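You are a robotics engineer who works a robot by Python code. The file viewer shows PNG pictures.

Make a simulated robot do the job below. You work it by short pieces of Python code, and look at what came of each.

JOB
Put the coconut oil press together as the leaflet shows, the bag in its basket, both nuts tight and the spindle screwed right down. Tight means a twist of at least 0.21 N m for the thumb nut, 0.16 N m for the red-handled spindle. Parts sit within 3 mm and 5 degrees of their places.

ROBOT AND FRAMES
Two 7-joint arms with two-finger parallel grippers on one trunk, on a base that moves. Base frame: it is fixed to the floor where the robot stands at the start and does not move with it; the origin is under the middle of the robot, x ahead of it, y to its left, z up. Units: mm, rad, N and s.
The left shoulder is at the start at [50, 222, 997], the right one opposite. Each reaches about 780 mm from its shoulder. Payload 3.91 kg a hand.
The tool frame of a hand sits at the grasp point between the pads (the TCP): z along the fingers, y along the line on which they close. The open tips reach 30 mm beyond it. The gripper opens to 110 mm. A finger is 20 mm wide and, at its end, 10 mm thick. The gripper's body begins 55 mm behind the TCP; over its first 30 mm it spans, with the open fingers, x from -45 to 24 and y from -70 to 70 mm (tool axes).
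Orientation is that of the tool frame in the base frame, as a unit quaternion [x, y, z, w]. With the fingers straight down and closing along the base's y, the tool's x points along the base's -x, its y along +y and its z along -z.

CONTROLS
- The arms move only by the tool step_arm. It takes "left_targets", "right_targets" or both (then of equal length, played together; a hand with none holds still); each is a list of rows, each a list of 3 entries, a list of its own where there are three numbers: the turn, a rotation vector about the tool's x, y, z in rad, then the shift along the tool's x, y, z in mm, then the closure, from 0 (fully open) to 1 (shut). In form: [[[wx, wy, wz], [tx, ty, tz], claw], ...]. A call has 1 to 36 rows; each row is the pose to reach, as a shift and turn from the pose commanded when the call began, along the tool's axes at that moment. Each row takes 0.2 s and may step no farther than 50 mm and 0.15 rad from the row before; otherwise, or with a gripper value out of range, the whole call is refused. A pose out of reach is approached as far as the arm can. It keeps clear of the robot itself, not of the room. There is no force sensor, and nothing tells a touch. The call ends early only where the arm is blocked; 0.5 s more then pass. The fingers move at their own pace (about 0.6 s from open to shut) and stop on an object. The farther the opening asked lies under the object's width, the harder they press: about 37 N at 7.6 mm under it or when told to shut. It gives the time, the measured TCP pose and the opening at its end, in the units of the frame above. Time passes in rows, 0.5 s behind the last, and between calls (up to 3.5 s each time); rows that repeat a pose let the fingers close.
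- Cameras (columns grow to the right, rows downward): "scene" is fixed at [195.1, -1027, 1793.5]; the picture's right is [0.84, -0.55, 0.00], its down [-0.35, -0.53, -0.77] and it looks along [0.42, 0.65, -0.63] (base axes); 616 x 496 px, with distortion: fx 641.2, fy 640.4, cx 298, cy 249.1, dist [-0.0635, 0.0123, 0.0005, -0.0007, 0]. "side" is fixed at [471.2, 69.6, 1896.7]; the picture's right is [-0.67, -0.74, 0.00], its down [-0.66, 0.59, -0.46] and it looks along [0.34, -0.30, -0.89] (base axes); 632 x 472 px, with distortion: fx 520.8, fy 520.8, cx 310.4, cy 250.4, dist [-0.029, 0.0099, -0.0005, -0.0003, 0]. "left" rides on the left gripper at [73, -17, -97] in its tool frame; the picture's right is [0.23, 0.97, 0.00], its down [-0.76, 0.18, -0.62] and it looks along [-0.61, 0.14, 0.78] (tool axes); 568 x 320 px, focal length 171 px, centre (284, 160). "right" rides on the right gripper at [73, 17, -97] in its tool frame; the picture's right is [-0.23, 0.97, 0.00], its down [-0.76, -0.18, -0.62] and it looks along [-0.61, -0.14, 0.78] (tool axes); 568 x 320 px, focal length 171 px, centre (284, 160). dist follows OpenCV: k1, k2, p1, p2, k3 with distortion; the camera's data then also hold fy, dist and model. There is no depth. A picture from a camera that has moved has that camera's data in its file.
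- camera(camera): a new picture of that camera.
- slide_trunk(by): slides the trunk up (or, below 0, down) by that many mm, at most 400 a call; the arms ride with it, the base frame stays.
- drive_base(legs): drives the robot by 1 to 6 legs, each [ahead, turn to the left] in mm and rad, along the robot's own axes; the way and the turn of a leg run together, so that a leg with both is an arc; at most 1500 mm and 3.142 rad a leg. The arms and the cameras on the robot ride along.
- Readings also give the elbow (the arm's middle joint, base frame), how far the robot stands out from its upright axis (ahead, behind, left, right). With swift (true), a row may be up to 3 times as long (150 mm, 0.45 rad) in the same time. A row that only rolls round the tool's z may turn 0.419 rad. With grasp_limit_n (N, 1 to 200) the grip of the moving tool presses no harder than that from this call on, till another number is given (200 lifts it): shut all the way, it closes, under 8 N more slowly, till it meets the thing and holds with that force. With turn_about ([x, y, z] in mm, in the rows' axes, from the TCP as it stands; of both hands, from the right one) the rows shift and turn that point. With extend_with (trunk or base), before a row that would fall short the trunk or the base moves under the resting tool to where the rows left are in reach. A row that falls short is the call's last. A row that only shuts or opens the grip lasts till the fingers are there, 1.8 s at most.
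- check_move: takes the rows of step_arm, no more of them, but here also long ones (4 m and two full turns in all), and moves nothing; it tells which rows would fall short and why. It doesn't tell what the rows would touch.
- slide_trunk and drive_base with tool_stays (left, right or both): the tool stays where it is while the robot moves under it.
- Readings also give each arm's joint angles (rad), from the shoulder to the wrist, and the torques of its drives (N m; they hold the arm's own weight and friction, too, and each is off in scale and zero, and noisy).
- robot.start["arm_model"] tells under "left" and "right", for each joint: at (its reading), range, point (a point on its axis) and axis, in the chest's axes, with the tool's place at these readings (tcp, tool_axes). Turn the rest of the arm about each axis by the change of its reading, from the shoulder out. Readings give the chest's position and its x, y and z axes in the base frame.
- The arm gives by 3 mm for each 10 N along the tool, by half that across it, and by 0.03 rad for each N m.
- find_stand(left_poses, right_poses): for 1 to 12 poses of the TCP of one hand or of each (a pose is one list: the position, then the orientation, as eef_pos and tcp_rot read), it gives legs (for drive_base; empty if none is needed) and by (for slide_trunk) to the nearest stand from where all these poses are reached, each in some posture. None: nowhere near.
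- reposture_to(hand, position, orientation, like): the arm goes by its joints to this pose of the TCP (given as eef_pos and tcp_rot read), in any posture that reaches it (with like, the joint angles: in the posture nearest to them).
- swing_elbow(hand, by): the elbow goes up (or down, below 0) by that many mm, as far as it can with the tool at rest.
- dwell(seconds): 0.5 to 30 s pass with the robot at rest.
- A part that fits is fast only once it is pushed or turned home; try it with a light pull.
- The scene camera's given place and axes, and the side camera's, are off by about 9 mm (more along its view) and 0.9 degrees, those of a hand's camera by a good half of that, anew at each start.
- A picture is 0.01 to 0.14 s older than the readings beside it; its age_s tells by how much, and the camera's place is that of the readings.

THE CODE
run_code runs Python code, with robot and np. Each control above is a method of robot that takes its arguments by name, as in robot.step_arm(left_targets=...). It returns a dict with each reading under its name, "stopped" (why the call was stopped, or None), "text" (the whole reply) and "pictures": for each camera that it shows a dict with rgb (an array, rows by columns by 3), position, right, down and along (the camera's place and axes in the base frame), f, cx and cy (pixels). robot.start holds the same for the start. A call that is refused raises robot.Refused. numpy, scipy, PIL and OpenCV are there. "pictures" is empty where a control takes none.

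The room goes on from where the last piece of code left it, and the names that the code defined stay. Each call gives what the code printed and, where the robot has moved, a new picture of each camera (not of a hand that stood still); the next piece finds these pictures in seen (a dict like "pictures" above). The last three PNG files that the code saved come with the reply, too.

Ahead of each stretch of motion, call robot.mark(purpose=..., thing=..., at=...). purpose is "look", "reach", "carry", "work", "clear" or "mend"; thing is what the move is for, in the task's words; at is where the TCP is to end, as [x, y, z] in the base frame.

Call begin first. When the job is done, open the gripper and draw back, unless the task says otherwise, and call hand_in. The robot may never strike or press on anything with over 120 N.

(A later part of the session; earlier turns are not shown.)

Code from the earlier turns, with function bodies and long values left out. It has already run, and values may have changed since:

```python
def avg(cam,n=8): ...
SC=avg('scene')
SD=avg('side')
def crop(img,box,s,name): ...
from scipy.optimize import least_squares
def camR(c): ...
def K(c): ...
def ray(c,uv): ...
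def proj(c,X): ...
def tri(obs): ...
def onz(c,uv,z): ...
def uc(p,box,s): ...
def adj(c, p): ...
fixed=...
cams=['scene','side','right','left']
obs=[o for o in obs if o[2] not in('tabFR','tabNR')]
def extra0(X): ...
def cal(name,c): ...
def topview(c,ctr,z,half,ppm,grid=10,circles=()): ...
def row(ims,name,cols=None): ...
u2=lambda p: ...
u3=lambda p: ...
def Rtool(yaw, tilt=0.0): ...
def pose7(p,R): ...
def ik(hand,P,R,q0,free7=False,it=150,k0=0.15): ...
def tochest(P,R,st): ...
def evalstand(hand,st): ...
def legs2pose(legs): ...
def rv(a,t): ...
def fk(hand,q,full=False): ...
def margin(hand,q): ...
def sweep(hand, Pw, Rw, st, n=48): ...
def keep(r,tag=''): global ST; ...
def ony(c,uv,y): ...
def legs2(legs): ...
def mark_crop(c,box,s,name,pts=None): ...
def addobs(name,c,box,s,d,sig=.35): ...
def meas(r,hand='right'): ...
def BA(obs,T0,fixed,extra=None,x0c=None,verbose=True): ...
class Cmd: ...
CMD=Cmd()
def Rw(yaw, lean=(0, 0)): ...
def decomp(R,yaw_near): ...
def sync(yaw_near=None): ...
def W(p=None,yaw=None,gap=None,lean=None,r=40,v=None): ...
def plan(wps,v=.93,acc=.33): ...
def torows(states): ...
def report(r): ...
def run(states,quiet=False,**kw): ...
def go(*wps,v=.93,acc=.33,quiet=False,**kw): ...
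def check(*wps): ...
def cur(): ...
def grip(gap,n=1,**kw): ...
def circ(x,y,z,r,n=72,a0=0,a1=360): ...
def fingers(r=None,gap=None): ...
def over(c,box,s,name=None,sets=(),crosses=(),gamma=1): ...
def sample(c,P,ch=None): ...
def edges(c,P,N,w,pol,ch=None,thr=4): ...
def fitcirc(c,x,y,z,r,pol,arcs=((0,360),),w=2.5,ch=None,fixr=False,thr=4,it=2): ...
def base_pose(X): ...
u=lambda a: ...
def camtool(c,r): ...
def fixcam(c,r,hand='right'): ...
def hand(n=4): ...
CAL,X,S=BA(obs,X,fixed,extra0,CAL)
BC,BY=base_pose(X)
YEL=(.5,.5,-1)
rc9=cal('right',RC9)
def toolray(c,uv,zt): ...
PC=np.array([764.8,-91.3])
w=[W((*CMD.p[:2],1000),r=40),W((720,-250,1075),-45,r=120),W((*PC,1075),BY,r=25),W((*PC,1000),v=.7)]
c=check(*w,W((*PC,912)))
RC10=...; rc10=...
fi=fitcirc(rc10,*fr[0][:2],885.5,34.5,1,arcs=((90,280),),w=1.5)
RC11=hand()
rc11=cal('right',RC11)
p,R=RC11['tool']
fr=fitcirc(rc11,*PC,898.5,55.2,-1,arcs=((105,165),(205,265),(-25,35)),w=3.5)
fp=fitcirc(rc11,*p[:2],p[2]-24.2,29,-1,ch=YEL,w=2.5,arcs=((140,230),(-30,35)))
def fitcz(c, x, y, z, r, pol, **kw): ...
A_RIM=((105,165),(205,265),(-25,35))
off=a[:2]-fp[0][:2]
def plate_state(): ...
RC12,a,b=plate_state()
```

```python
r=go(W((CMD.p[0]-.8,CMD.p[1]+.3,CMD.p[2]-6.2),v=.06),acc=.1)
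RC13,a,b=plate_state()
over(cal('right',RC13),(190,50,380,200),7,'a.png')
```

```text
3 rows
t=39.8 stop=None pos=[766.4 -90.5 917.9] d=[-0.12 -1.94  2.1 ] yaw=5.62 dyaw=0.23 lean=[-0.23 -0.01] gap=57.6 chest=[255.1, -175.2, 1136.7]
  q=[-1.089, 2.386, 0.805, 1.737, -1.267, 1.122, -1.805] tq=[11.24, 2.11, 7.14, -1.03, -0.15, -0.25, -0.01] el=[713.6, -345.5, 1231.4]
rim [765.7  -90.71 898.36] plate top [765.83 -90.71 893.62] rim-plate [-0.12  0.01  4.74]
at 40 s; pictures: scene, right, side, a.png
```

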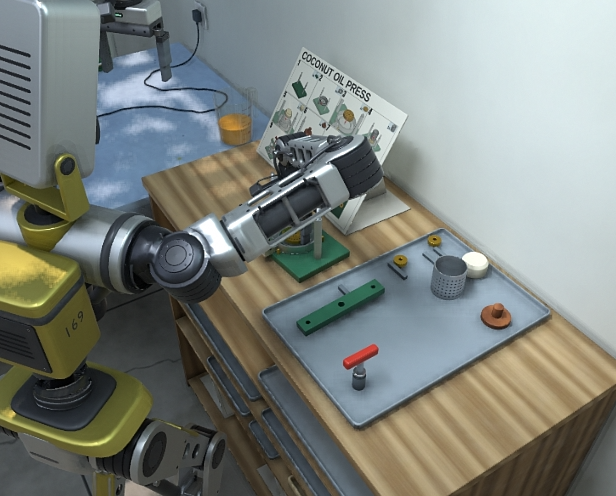

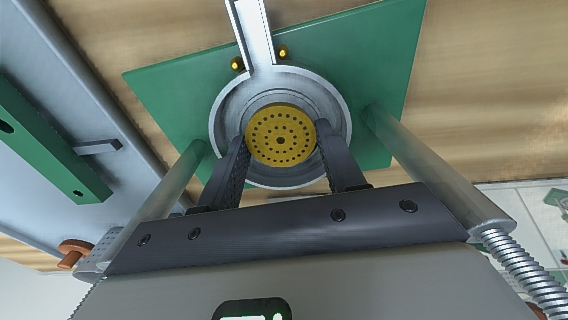

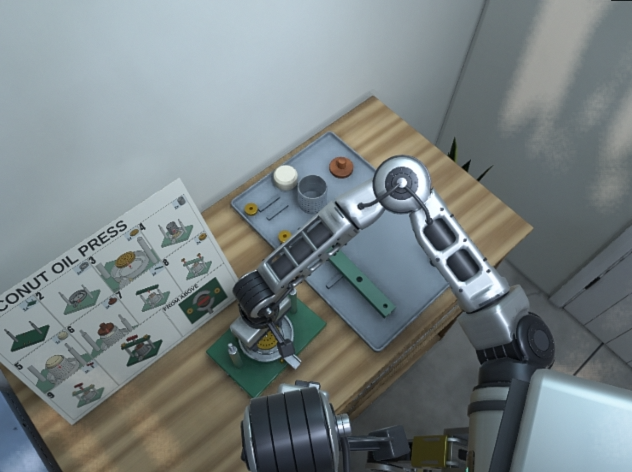

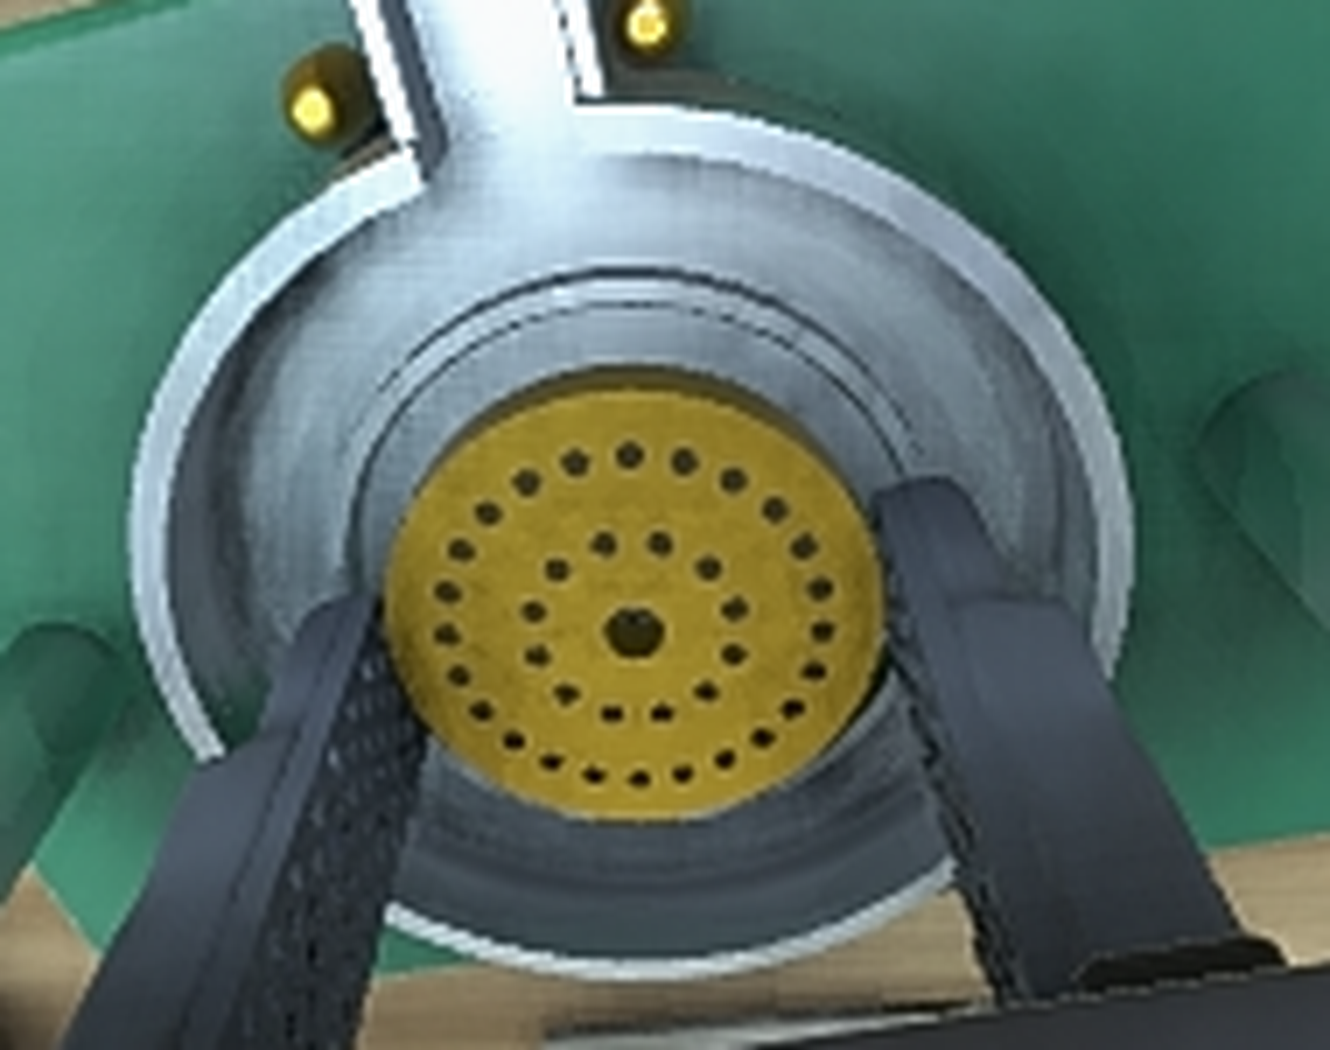

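```python
robot.mark(purpose='clear',thing='drain plate of the press',at=[*PC.tolist(),1060])
r=grip(67)
def plate_state2(z):
    C=hand();c=cal('right',C)
    a=fitcz(c,*PC,899,55.4,-1,arcs=A_RIM,w=3.5)[0]
    b=fitcz(c,*a[:2],a[2]-z,29,-1,ch=YEL,w=3.5,arcs=((140,230),(-30,35)))[0]
    print('rim',a,'plate top',b,'rim-plate',a-b);return C,a,b
RC14,a,b=plate_state2(9)
over(cal('right',RC14),(190,50,380,200),7,'a.png')
```

```text
1 rows
t=40.4 stop=None pos=[766.4 -90.2 918. ] d=[-0.12 -1.64  2.2 ] yaw=5.62 dyaw=0.23 lean=[ 0.01 -0.11] gap=67.7 chest=[255.0, -175.1, 1136.7]
  q=[-1.089, 2.386, 0.805, 1.738, -1.271, 1.119, -1.803] tq=[10.72, 2.36, 6.01, -0.65, 0.24, 0.12, 0.08] el=[713.6, -345.5, 1231.4]
rim [765.84 -91.51 899.62] plate top [765.32 -91.2  891.25] rim-plate [ 0.51 -0.3   8.37]
at 40 s; pictures: scene, right, side, a.png
```

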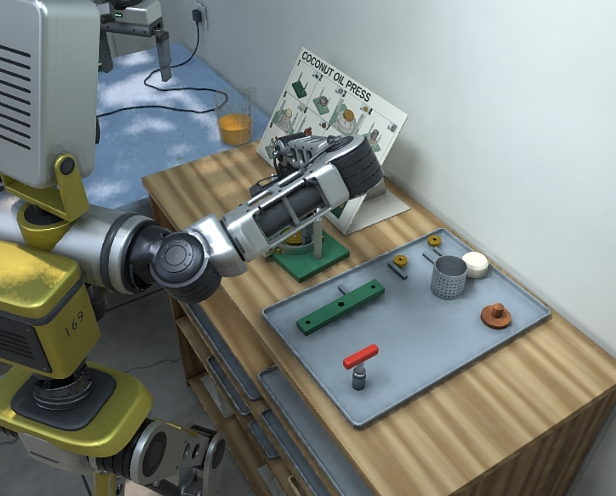

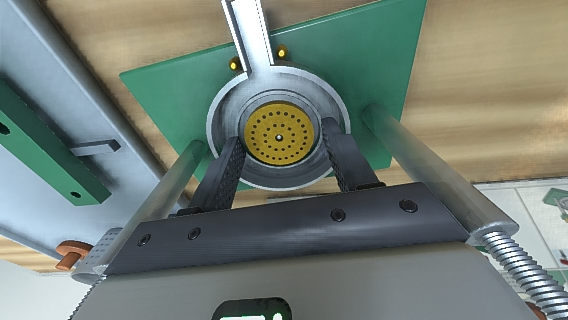

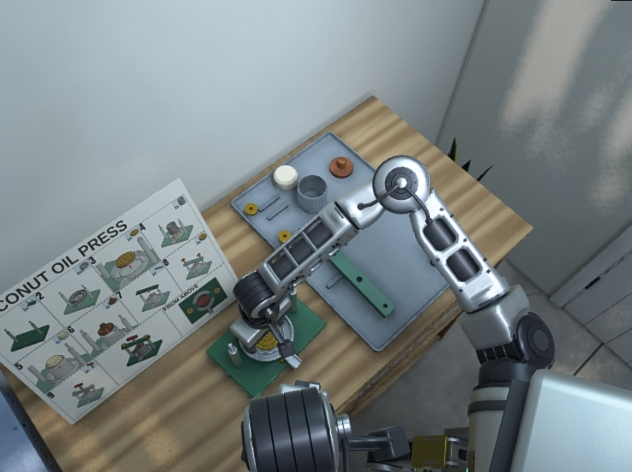

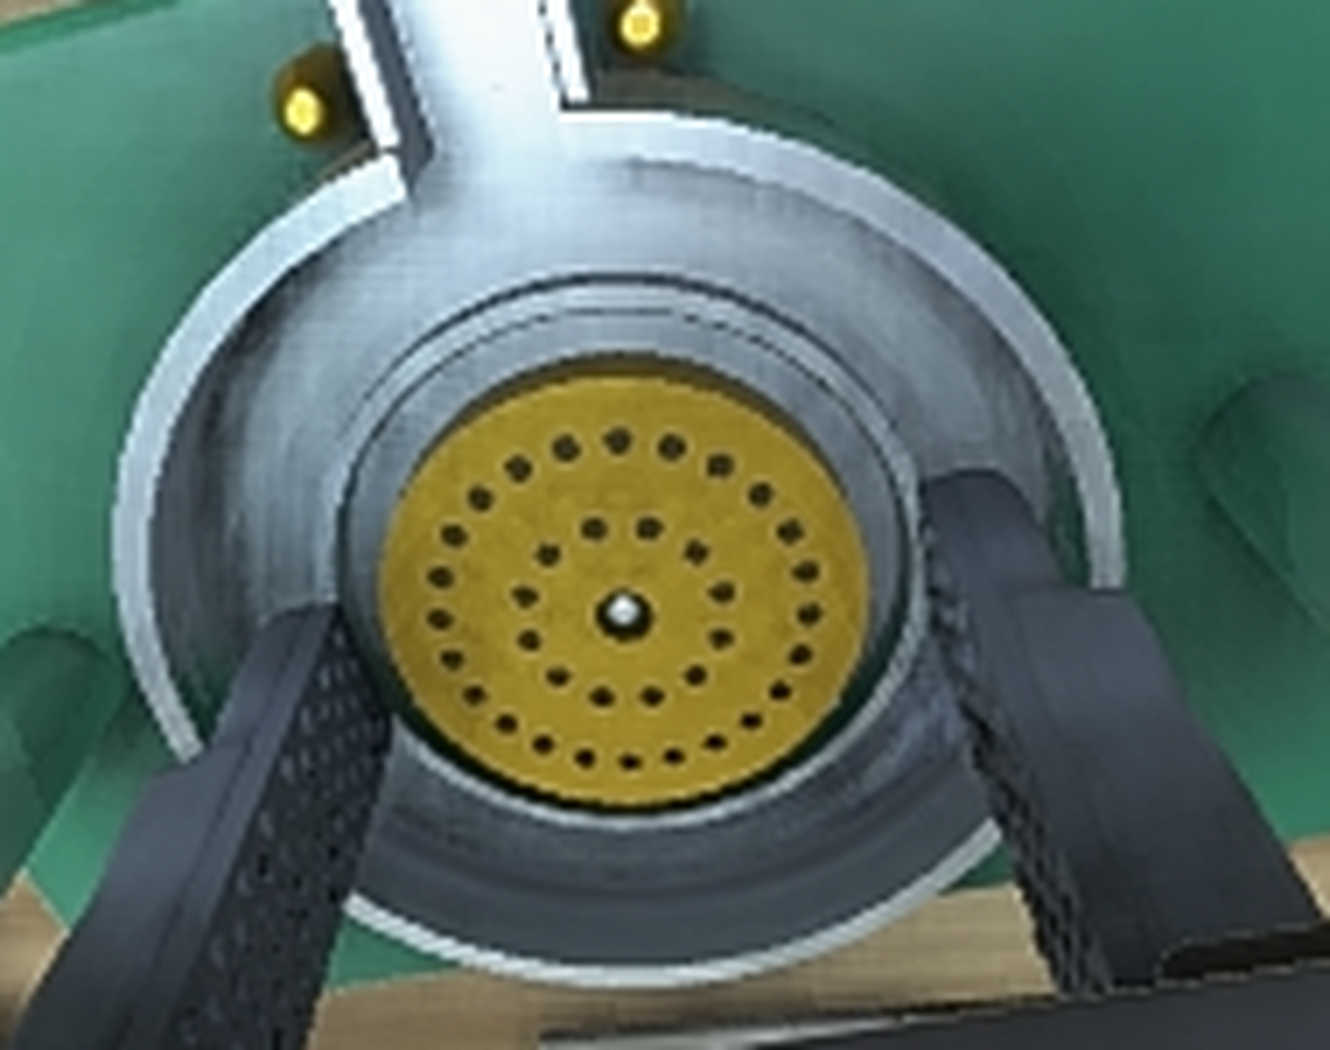

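```python
PC=a[:2].copy()
bk=X['basket'][:2];print(bk)
w=[W((*CMD.p[:2],1075),r=40),W((850,-235,1075),-3,84,r=100),W((*bk,1040),-12)]
c=check(*w)
if 'every row' in c['text']:
    r=go(*w)
    robot.mark(purpose='reach',thing='basket',at=[*bk.tolist(),934])
    r=keep(robot.drive_base(legs=[[28,float(np.radians(22))]],tool_stays='right'),'drive');print(r['text'])
```

```text
[ 948.08 -382.05]
14 rows: every row is in reach
14 rows
t=43.6 stop=None pos=[ 949.1 -380.2 1044.1] d=[1.02 1.85 4.1 ] yaw=-11.59 dyaw=0.41 lean=[0.14 0.22] gap=83.3 chest=[253.8, -174.3, 1135.1]
  q=[-0.796, 1.983, 0.696, 0.998, -1.255, 1.611, -2.564] tq=[9.71, 7.16, 6.82, -1.04, -0.09, 0.01, 0.07] el=[675.4, -469.1, 1212.7]
time_s: 46.1
left_eef_pos: [484.0, 98.0, 1314.7]
left_tcp_rot: [-0.414, 0.91, -0.001, 0.001]
left_finger_gap: 109.8
left_joint angles: [2.454, 0.133, -1.545, 1.141, -0.773, 2.011, -1.929]
left_joint torques: [9.39, 3.2, 3.23, -3.24, 0.11, 0.12, -0.11]
left_elbow: [240.9, 174.7, 1367.7]
right_eef_pos: [950.2, -377.2, 1042.9]
right_tcp_rot: [0.102, 0.995, -0.001, 0.0]
right_finger_gap: 83.3
right_joint angles: [-0.358, 1.499, 0.813, 1.199, -1.812, 1.965, -2.546]
right_joint torques: [4.08, 11.41, 7.19, 0.76, 0.07, 0.08, 0.01]
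right_elbow: [696.4, -464.7, 1125.7]
trunk travel left (down, up): [-380.0, 103.0]
robot x, y, heading: [262.8, -166.5, 0.85]
stands out: [386.0, 293.0, 304.0, 705.0]
chest position: [264.9, -164.3, 1138.1]
chest axes: [[0.6594, 0.7518, 0.0], [-0.7518, 0.6594, 0.0], [0.0, 0.0, 1.0]]
cut short: leg 1
at 46 s; pictures: scene, right, left, side
```

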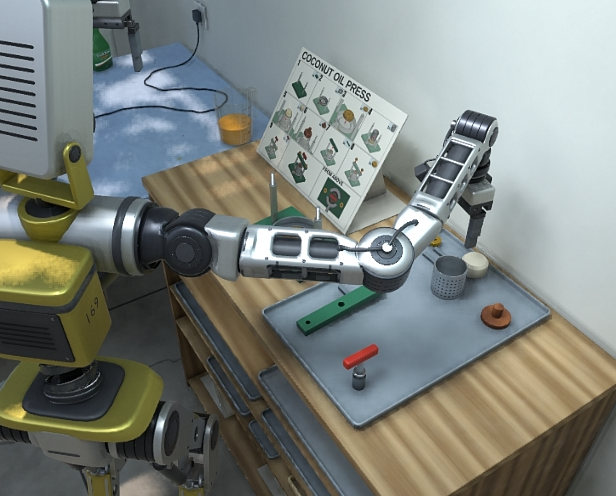

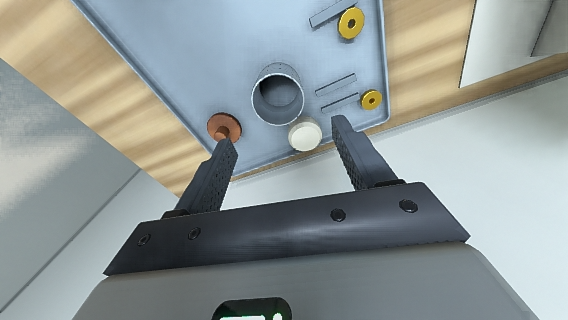

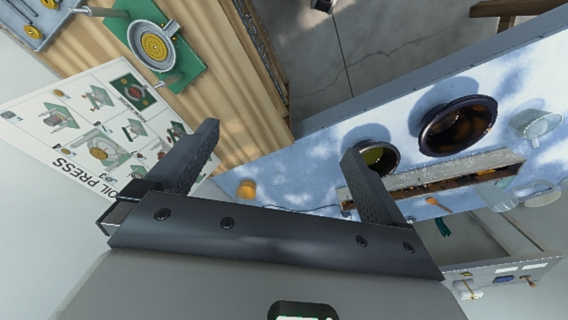

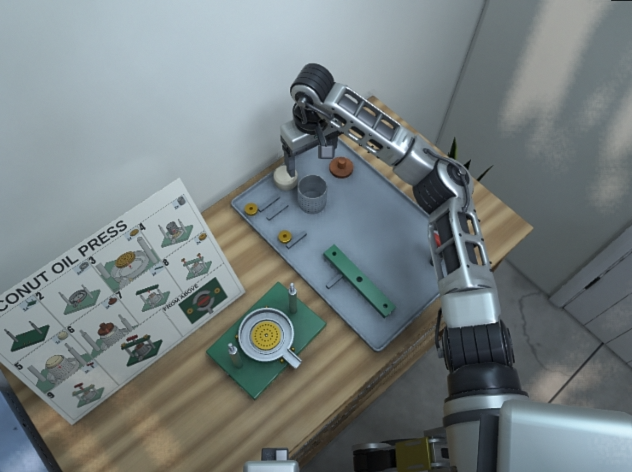

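```python
print(ST['stopped'])
sync();CMD.gap=84.
RC15=hand();rc15=cal('right',RC15);LC15=fixcam(avg('left',3),ST,'left')
over(rc15,(195,0,405,165),8,'a.png',[circ(*X['basket'],33),circ(*X['bag'],24)],list(X.values()))
check(W((*bk,934),-12),W((*bk,1040),r=0))
check(W((*bk,934),-12),W((*bk,1040),r=0),W((*PC,1100),5),W((*PC,951)))
```

```text
None
7 rows: every row is in reach
17 rows: every row is in reach
at 46 s; pictures: scene, side, a.png
```

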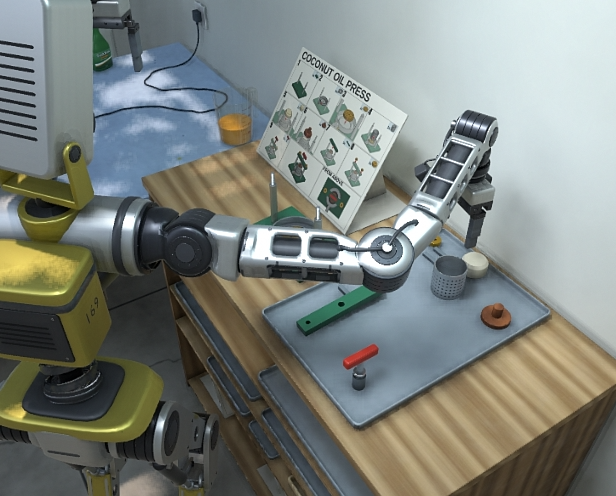

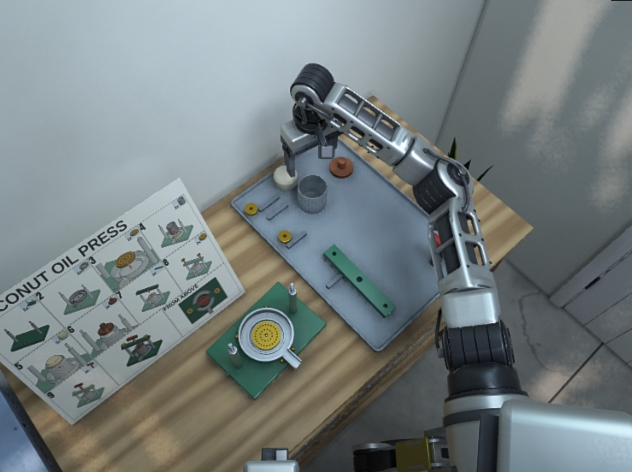

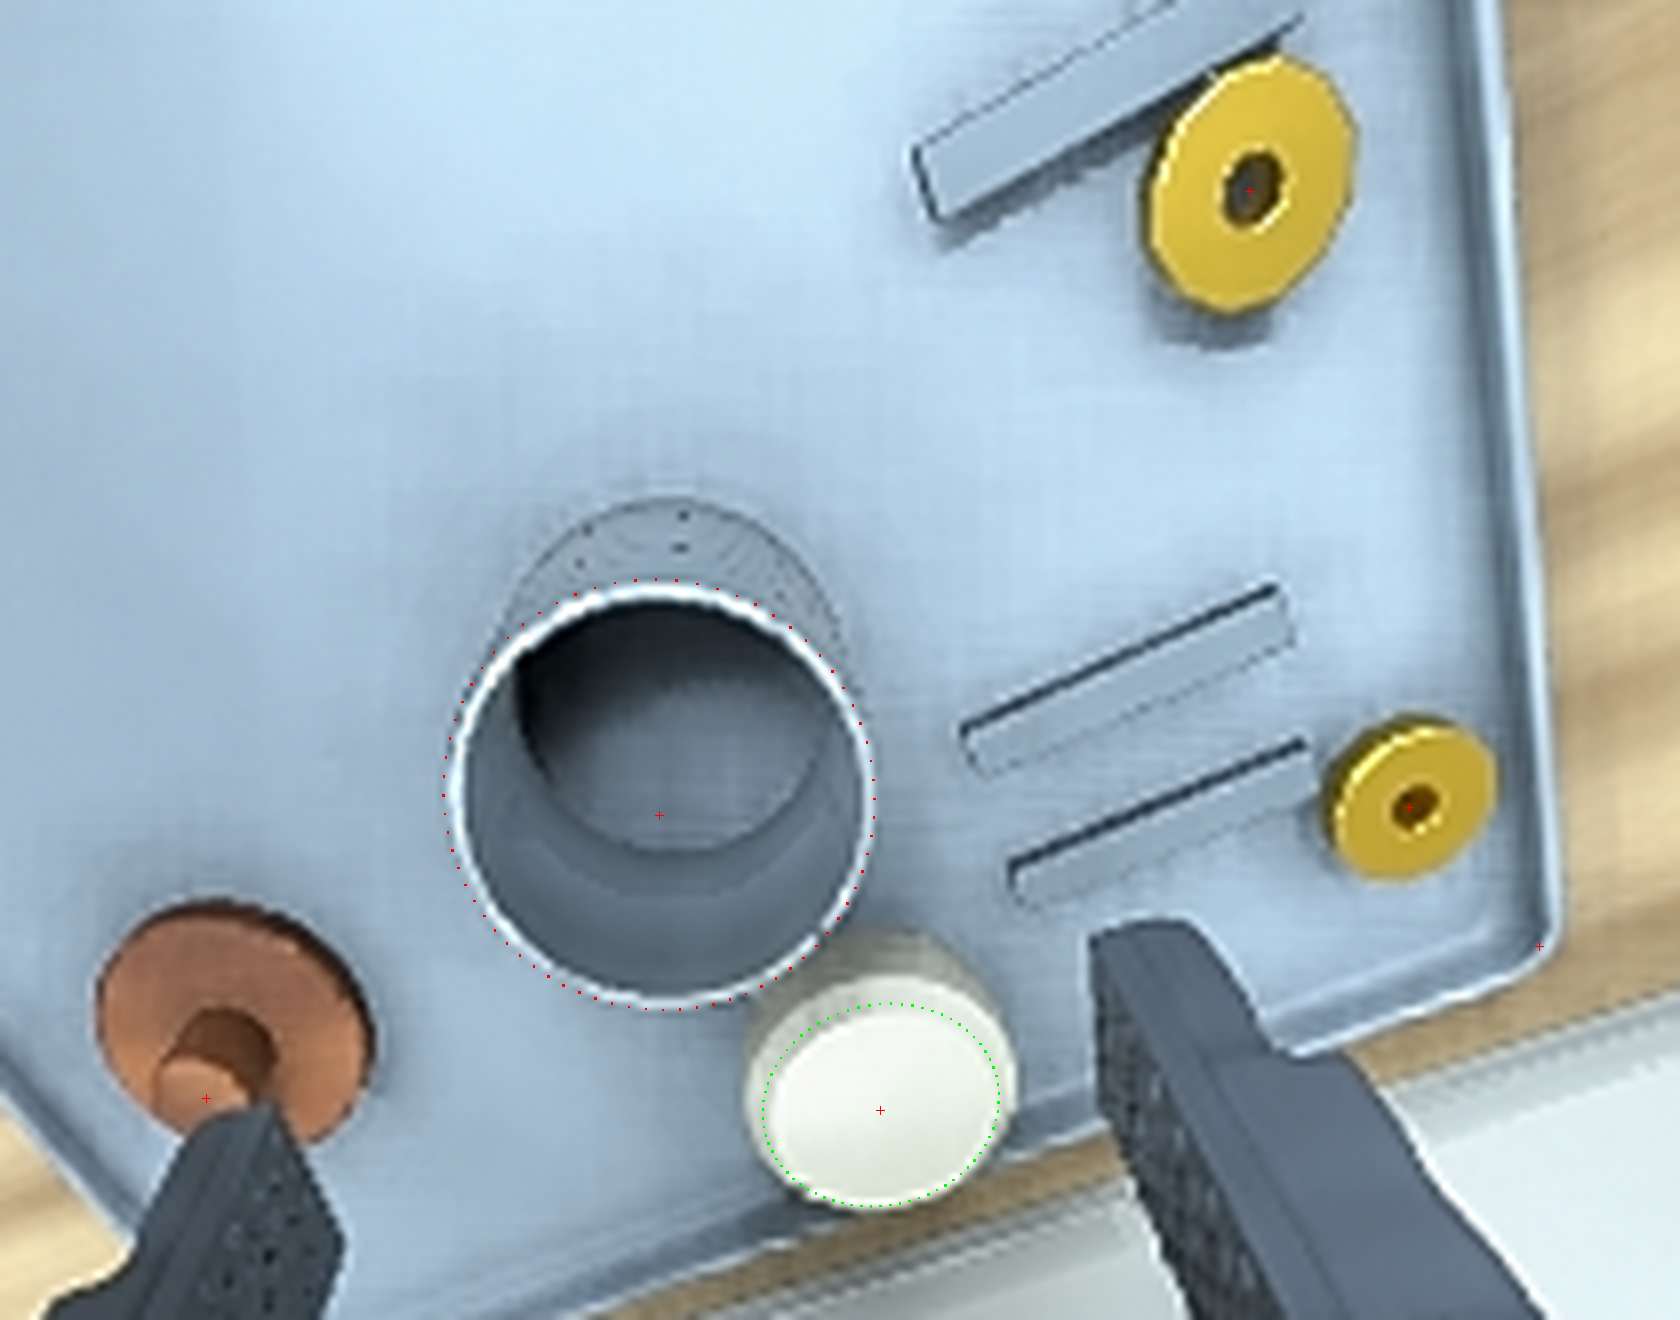

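```python
addobs('right',RC15,(195,0),8,dict(nut1=(1251,189),nut2=(1415,808)),.25)
f=fitcirc(rc15,*X['basket'],30.7,1,w=2.5);print('basket inner',f[:3])
f2=fitcirc(rc15,*X['basket'],32.5,-1,w=1.5);print('basket outer',f2[:3])
obs.append(('right',RC15,'basket',tuple(proj(rc15,[*f[0][:2],X['basket'][2]])[0]),.25))
addobs('right',RC10,(120,0),5,dict(cFR=(301,290),cFL=(1268,19),cBL=(1224,643),pinFR=(682,244),pinFL=(832,204)),.5)
addobs('right',RC10,(120,0),5,dict(barF=(68,742),nut1=(399,945)),.3)
addobs('right',RC10,(0,0),1,dict(barC=(94.3,92.8),barN=(33.7,7.8)),.5)
addobs('right',RC11,(150,10),6,dict(pinFR=(534,362),pinFL=(801,295),cBL=(1419,937)),.7)
import inspect
_BA=BA
def BA(obs,T0,fixed,extra=None,x0c=None,verbose=True):
    names=[k for k in T0 if any(o[2]==k for o in obs) and k not in fixed]
    groups={}
    for o in obs: groups.setdefault(id(o[1]),[]).append(o)
    G=list(groups.values());mov=[i for i,g in enumerate(G) if g[0][0] in('left','right')];n0=24+6*len(mov)
    sc6=np.array([.001]*3+[1]*3)
    def unpack(x):
        return {c:x[6*i:6*i+6]*sc6 for i,c in enumerate(cams)},{**{k:x[n0+3*i:n0+3+3*i] for i,k in enumerate(names)},**fixed},{gi:x[24+6*j:30+6*j]*sc6 for j,gi in enumerate(mov)}
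    def f(x):
        C,X,V=unpack(x);r=[]
        for gi,g in enumerate(G):
            c=adj(g[0][1],C[g[0][0]]+V.get(gi,0))
            pr=proj(c,[X[o[2]] for o in g])
            r+=list(((pr-np.array([o[3] for o in g]))/np.array([[o[4]] for o in g])).ravel())
        for c in cams:
            k=1 if c in('scene','side') else .55
            r+=list(C[c][:3]/(0.013*k))+list(C[c][3:]/(np.array([6,6,10])*k))
        for v in V.values(): r+=list(v/np.array([.0012]*3+[.95]*3))
        if extra: r+=extra(X)
        return np.array(r)
    x0=np.concatenate([np.concatenate([x0c[c]/sc6 for c in cams]),np.zeros(6*len(mov))]+[T0[k] for k in names])
    s=least_squares(f,x0,loss='soft_l1',f_scale=2,max_nfev=15)
    C,X,V=unpack(s.x)
    cov=np.linalg.inv(s.jac.T@s.jac); sd=np.sqrt(np.diag(cov))
    if verbose:
        i=2;c='right';print(c,np.degrees(C[c][:3]),C[c][3:],'+-',np.degrees(sd[6*i:6*i+3]*.001),sd[6*i+3:6*i+6])
        print('views',[(camR(G[k][0][1]).T@V[k][3:]).round(1).tolist() for k in V])
        for gi,g in enumerate(G):
          for o in g:
            e=proj(adj(o[1],C[o[0]]+V.get(gi,0)),X[o[2]])[0]-o[3]
            if np.linalg.norm(e)>2.5*o[4]: print('res',gi,o[0],o[2],e)
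    return C,X,{k:sd[n0+3*i:n0+3+3*i] for i,k in enumerate(names)}
CAL,X,S=BA(obs,X,fixed,extra0,CAL);sc,sd=cal('scene',SC),cal('side',SD)
for k in('basket','bag','plunger','nut1','nut2','barN','barC','barF','postLtop','postRtop','cFL'): print(k,X[k],S[k])
```

```text
basket inner (array([ 948.2 , -381.58,   30.7 ]), np.float64(0.11922425752023535), 120)
basket outer (array([ 948.23, -381.62,   32.47]), np.float64(0.09496943539686953), 120)
right [ 0.18 -0.37  0.18] [ 2.01 -1.86  0.77] +- [0.09 0.08 0.08] [0.52 0.89 1.17]
views [[0.1, -0.8, 0.5], [0.3, 0.1, 0.2], [-0.2, 0.2, 0.6], [0.4, -0.6, 0.0], [0.3, 0.5, 0.1], [-0.4, 0.5, -0.3], [-0.2, 0.5, -0.8], [0.6, 0.9, -0.3], [-0.5, -0.2, -0.3], [0.6, 0.6, -0.3], [-0.5, -0.9, 0.4], [0.2, -0.0, -0.0], [0.4, -0.1, -0.1], [-0.3, -0.5, 0.6], [-0.7, -0.3, -0.6]]
basket [ 948.39 -381.82  929.24] [0.82 0.75 2.06]
bag [1031.22 -372.85  898.64] [2.02 1.39 2.81]
plunger [ 972.28 -496.91  897.42] [1.79 1.31 2.57]
nut1 [ 916.34 -270.79  878.73] [0.5  0.54 1.37]
nut2 [1022.69 -259.84  878.06] [0.88 0.69 1.73]
barN [ 650.99 -316.67  880.75] [0.47 0.57 1.33]
barC [ 728.66 -316.37  887.21] [0.47 0.56 1.36]
barF [ 805.96 -316.39  893.43] [0.44 0.52 1.34]
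postLtop [ 758.1   -13.22 1012.9 ] [0.72 0.69 1.44]
postRtop [ 772.74 -168.57 1013.02] [0.63 0.58 1.43]
cFL [687.08   5.28 877.2 ] [0.6  0.6  1.42]
at 46 s; pictures: none, as the robot has not moved
```

```python
bk=np.array([948.3,-381.7])
st=plan([W((*bk,985),-12,80,(0,0),r=30),W((*bk,936),v=.5)]);s=st[-1].copy();s[6]=0
r=run(np.vstack([st,st[-1],s]),grasp_limit_n=20)
RC16=hand();rc16=cal('right',RC16);p,R=RC16['tool']
b=fitcz(rc16,*bk,929.2,30.7,1,arcs=((120,230),(-45,20)),w=3);print(b[:3],R.T@(b[0]-p))
over(rc16,(190,70,380,215),6,'a.png',[b[3],circ(*b[0][:2],b[0][2]-65,32.4)])
```

```text
8 rows
t=48.6 stop=None pos=[ 948.9 -382.3  936.2] d=[ 0.6 -0.6  0.2] yaw=-12.17 dyaw=-0.17 lean=[ 0.22 -0.14] gap=66.1 chest=[264.9, -164.3, 1138.0]
  q=[-0.403, 1.333, 0.686, 1.264, -1.864, 1.756, -2.539] tq=[3.49, 10.79, 8.21, 1.44, 0.0, 0.05, 0.01] el=[678.4, -472.2, 1079.4]
(array([ 948.14, -381.85,  929.95]), np.float64(0.1287241696204191), 57) [0.92 0.17 6.28]
at 49 s; pictures: scene, right, side, a.png
```

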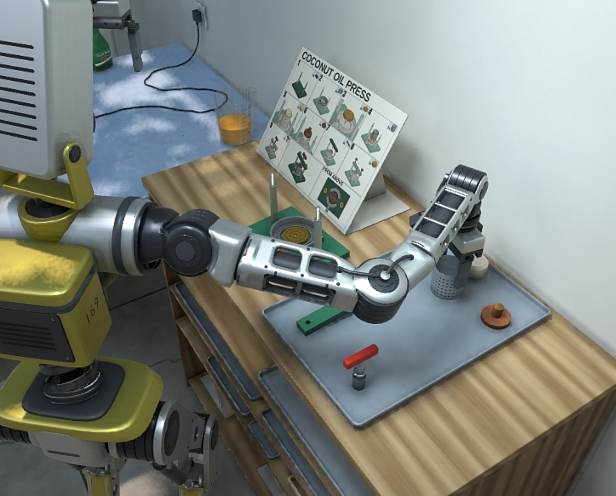

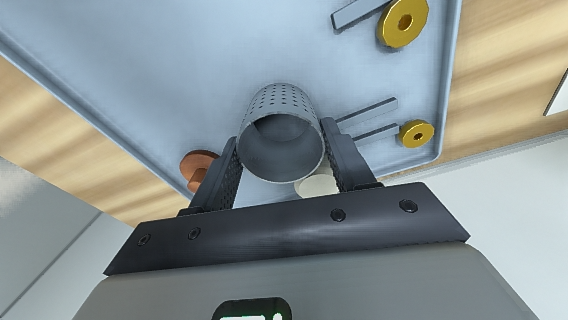

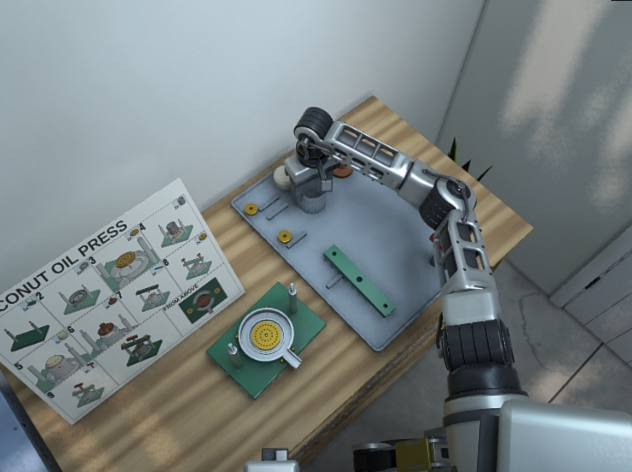

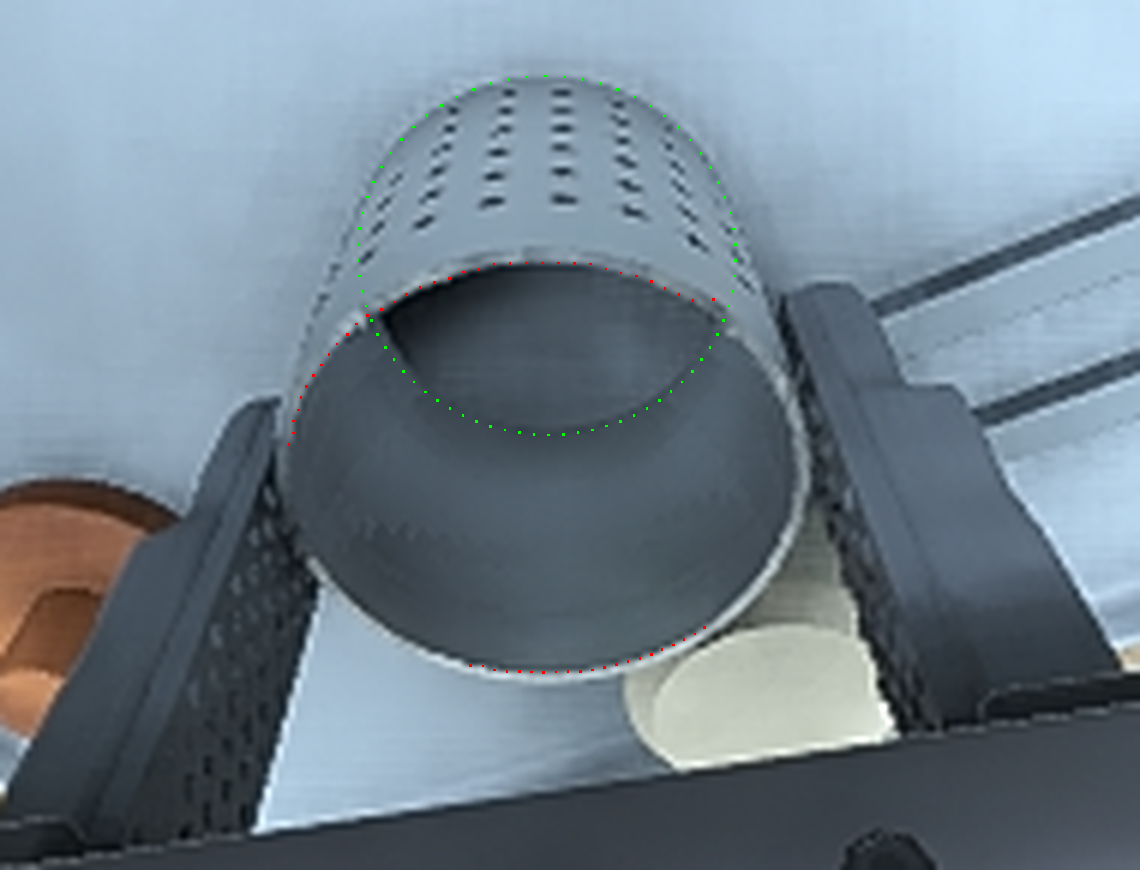

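```python
print(robot.camera(camera='right').get('right_finger_gap'))
up=[W((*bk,1020),r=40),W((860,-240,1105),0,r=100),W((*PC,1105),BY,r=20),W((*PC,1000),r=0),W((*PC,1075),r=30)]
check(*up)
check(*up,W((1031,-373,990),-25),W((1031,-373,918),r=0),W((1031,-373,1000)),W((*PC,1075),5))
check(*up,W((972,-497,990),-25),W((972,-497,908),r=0),W((972,-497,1000)),W((*PC,1075),5))
check(*up,W((1023,-260,990),-90),W((1023,-260,900),r=0),W((1023,-260,1000)),W((758,-13,1075),5),W((758,-13,1030)))
check(*up,W((729,-316,990),0),W((729,-316,905),r=0),W((729,-316,1060)),W((*PC,1075),-85),W((*PC,1020)))
check(*up,W((652,-479,1020),0),W((652,-479,960),r=0),W((652,-479,1050)),W((*PC,1130),0),W((*PC,1050)))
```

```text
None
16 rows: right hand would fall short: row 6, 7, 8 (row 6: joint 1, 6 at its end (1 is at the shoulder); short by 6.0 mm and 0.0 rad; another posture of the arm reaches the last pose; with extend_with the robot looks for a place from which the rows are in reach)
36 rows: right hand would fall short: row 6, 7, 8 (row 6: joint 1, 6 at its end (1 is at the shoulder); short by 5.0 mm and 0.0 rad; another posture of the arm reaches the last pose; with extend_with the robot looks for a place from which the rows are in reach)
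39 rows: right hand would fall short: row 6, 7 (row 6: joint 1, 6 at its end (1 is at the shoulder); short by 6.0 mm and 0.0 rad; another posture of the arm reaches the last pose; with extend_with the robot looks for a place from which the rows are in reach)
44 rows: right hand would fall short: row 5, 6, 7 (row 5: joint 1, 6 at its end (1 is at the shoulder); short by 6.0 mm and 0.0 rad; another posture of the arm reaches the last pose; with extend_with the robot looks for a place from which the rows are in reach)
37 rows: right hand would fall short: row 6, 7, 8, 23, 24, 25, 26 (row 6: joint 1, 6 at its end (1 is at the shoulder); short by 8.0 mm and 0.0 rad; another posture of the arm reaches the last pose; with extend_with the robot looks for a place from which the rows are in reach)
38 rows: right hand would fall short: row 6, 7, 8, 18, 19, 20, 21, 22, 23, 24, 25, 26, 27, 28, 29, 30, 31 (row 6: joint 1, 6 at its end (1 is at the shoulder); short by 4.0 mm and 0.0 rad; another posture of the arm reaches the last pose; with extend_with the robot looks for a place from which the rows are in reach)
at 49 s; pictures: scene, side
```

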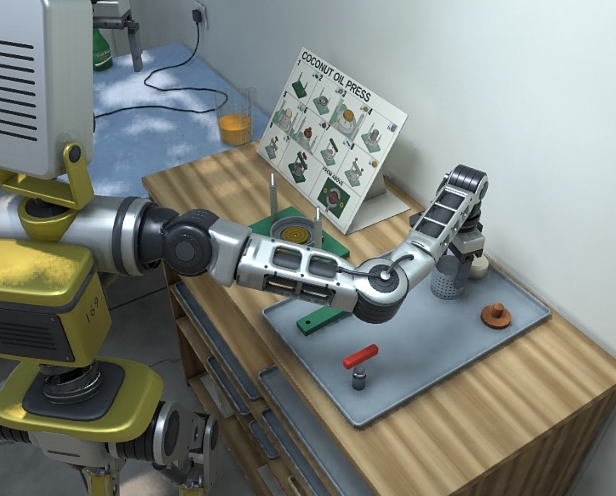

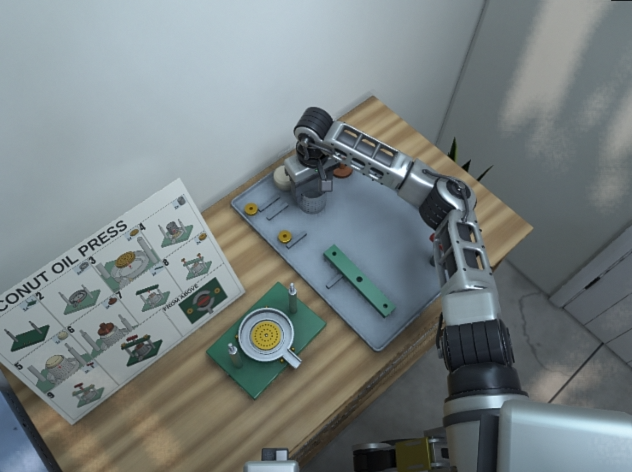

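```python
w=[W((*bk,1005),r=40),W((865,-215,1030),0,r=80),W((835,-105,1040),BY,r=50),W((*PC,1035),BY,r=25),W((*PC,1000),v=.6)]
st=plan(w);print(st[:,:4].round())
c=check(*w,W((*PC,950)))
if 'every row' in c['text']:
    robot.mark(purpose='carry',thing='basket',at=[*PC.tolist(),952])
    r=go(*w,v=.8,acc=.28)
    RC17=hand();rc17=cal('right',RC17);p,R=RC17['tool']
    b=fitcz(rc17,*p[:2],p[2]-6.3,30.7,1,arcs=((130,240),(-35,30)),w=3);print(b[:3],R.T@(b[0]-p))
    over(rc17,(150,10,420,215),6,'a.png',[b[3],circ(*b[0][:2],b[0][2]-65,32.4),circ(*PC,899.5,55.4)])
```

```text
[[ 948. -382.  944.  -12.]
 [ 948. -382.  968.  -12.]
 [ 942. -369. 1001.  -11.]
 [ 923. -331. 1013.   -8.]
 [ 903. -292. 1018.   -6.]
 [ 884. -252. 1024.   -3.]
 [ 867. -212. 1029.   -0.]
 [ 853. -171. 1034.    2.]
 [ 839. -129. 1038.    4.]
 [ 807. -100. 1038.    5.]
 [ 771.  -93. 1030.    5.]
 [ 766.  -92. 1008.    5.]
 [ 766.  -92. 1000.    5.]]
14 rows: every row is in reach
14 rows
t=51.9 stop=None pos=[ 768.2  -90.7 1001.2] d=[2.36 0.81 1.2 ] yaw=5.39 dyaw=0.00 lean=[-0.01  0.11] gap=66.0 chest=[265.0, -164.2, 1137.7]
  q=[-0.654, 2.026, 0.641, 1.962, -1.258, 1.379, -1.747] tq=[8.86, 5.16, 8.49, -1.25, -0.06, 0.02, -0.05] el=[728.7, -373.7, 1239.3]
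(array([767.63, -90.61, 994.96]), np.float64(0.13244829547448944), 57) [0.91 0.07 6.31]
at 52 s; pictures: scene, right, side, a.png
```

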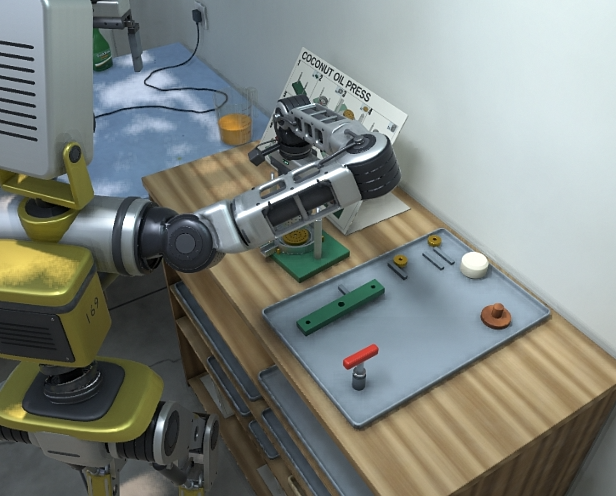

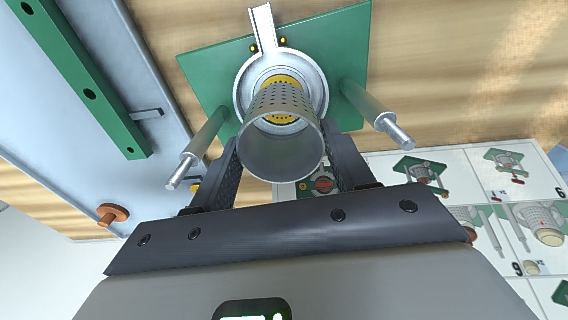

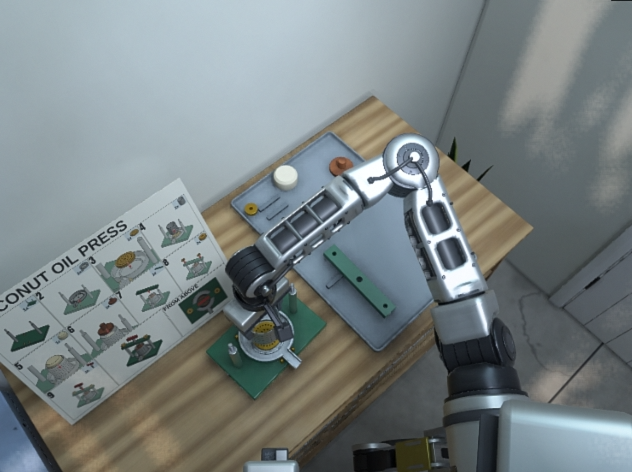

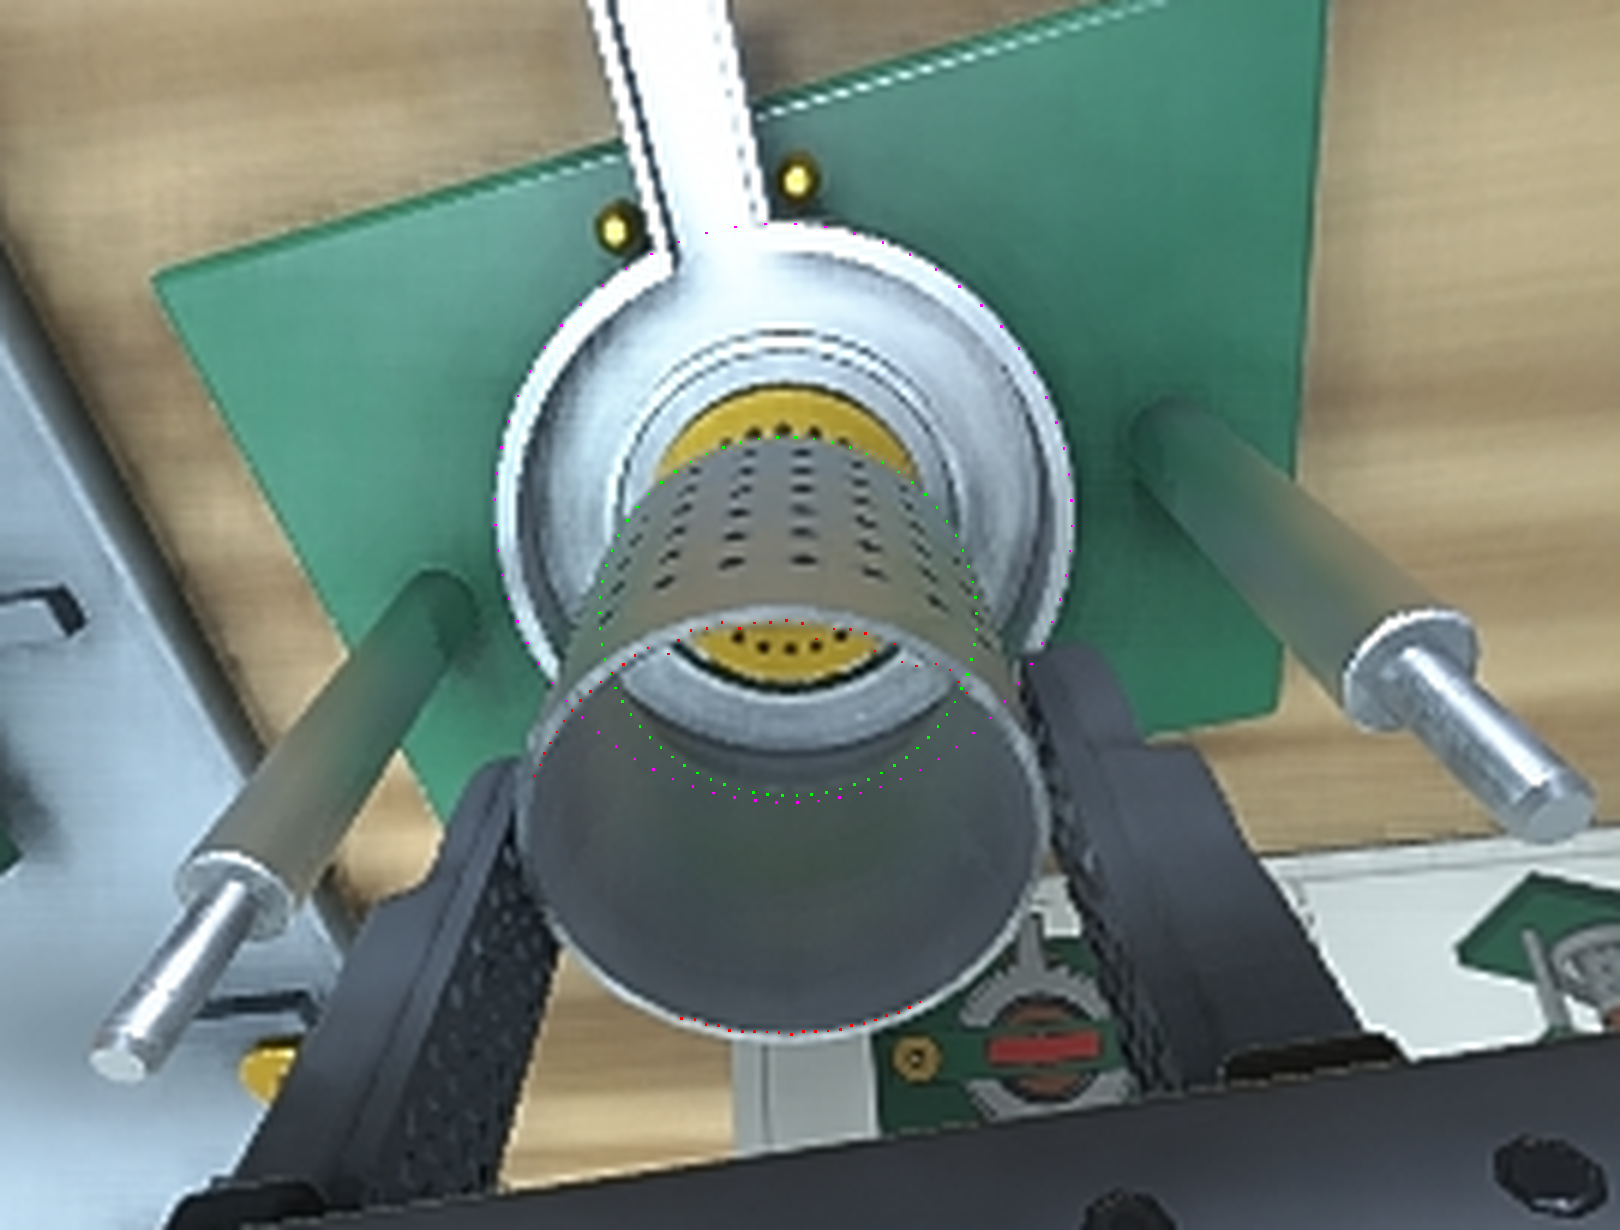

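```python
A_R2=((90,165),(205,280))
a=fitcz(rc17,*PC,899.5,55.4,-1,arcs=A_R2,w=3)[0];pt=fitcirc(rc17,*a[:2],a[2]-8.4,29,-1,ch=YEL,arcs=((140,230),(-20,30)))[0]
print(a,pt);off=(a[:2]+pt[:2])/2-b[0][:2];print(off)
d=meas(ST)[0]-CMD.p
r=go(W((*(CMD.p[:2]+off*.7),966.5),v=.3),acc=.12)
def basket_state(zrim=899.5,show=True):
    C=hand();c=cal('right',C);p,R=C['tool']
    a=fitcz(c,*PC,zrim,55.4,-1,arcs=((95,165),(205,275)),w=3.5)
    b=fitcz(c,*p[:2],p[2]-6.3,30.7,1,arcs=((160,240),(-35,30)),w=3)
    bot=b[0]+R[:,2]*65
    print('rim',a[0],'basket bottom',bot,'rim-bottom',a[0]-bot)
    if show: over(c,(190,30,380,200),7,'a.png',[a[3],circ(*bot,32.4),circ(*a[0][:2],a[0][2]-13,34.5)])
    return C,a[0],bot
RC18,a,bot=basket_state()
```

```text
[765.68 -91.23 900.  ] [765.31 -90.89  28.97]
[-2.13 -0.45]
5 rows
t=53.1 stop=None pos=[766.5 -91.  968. ] d=[2.16 0.83 1.5 ] yaw=5.39 dyaw=0.00 lean=[-0.01  0.11] gap=66.0 chest=[265.0, -164.2, 1137.9]
  q=[-0.738, 2.009, 0.632, 1.988, -1.33, 1.307, -1.721] tq=[9.03, 5.45, 8.61, -1.27, 0.04, 0.05, -0.05] el=[730.8, -371.1, 1229.1]
rim [766.03 -89.8  900.52] basket bottom [765.87 -91.49 896.2 ] rim-bottom [0.16 1.69 4.32]
at 53 s; pictures: scene, right, side, a.png
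```

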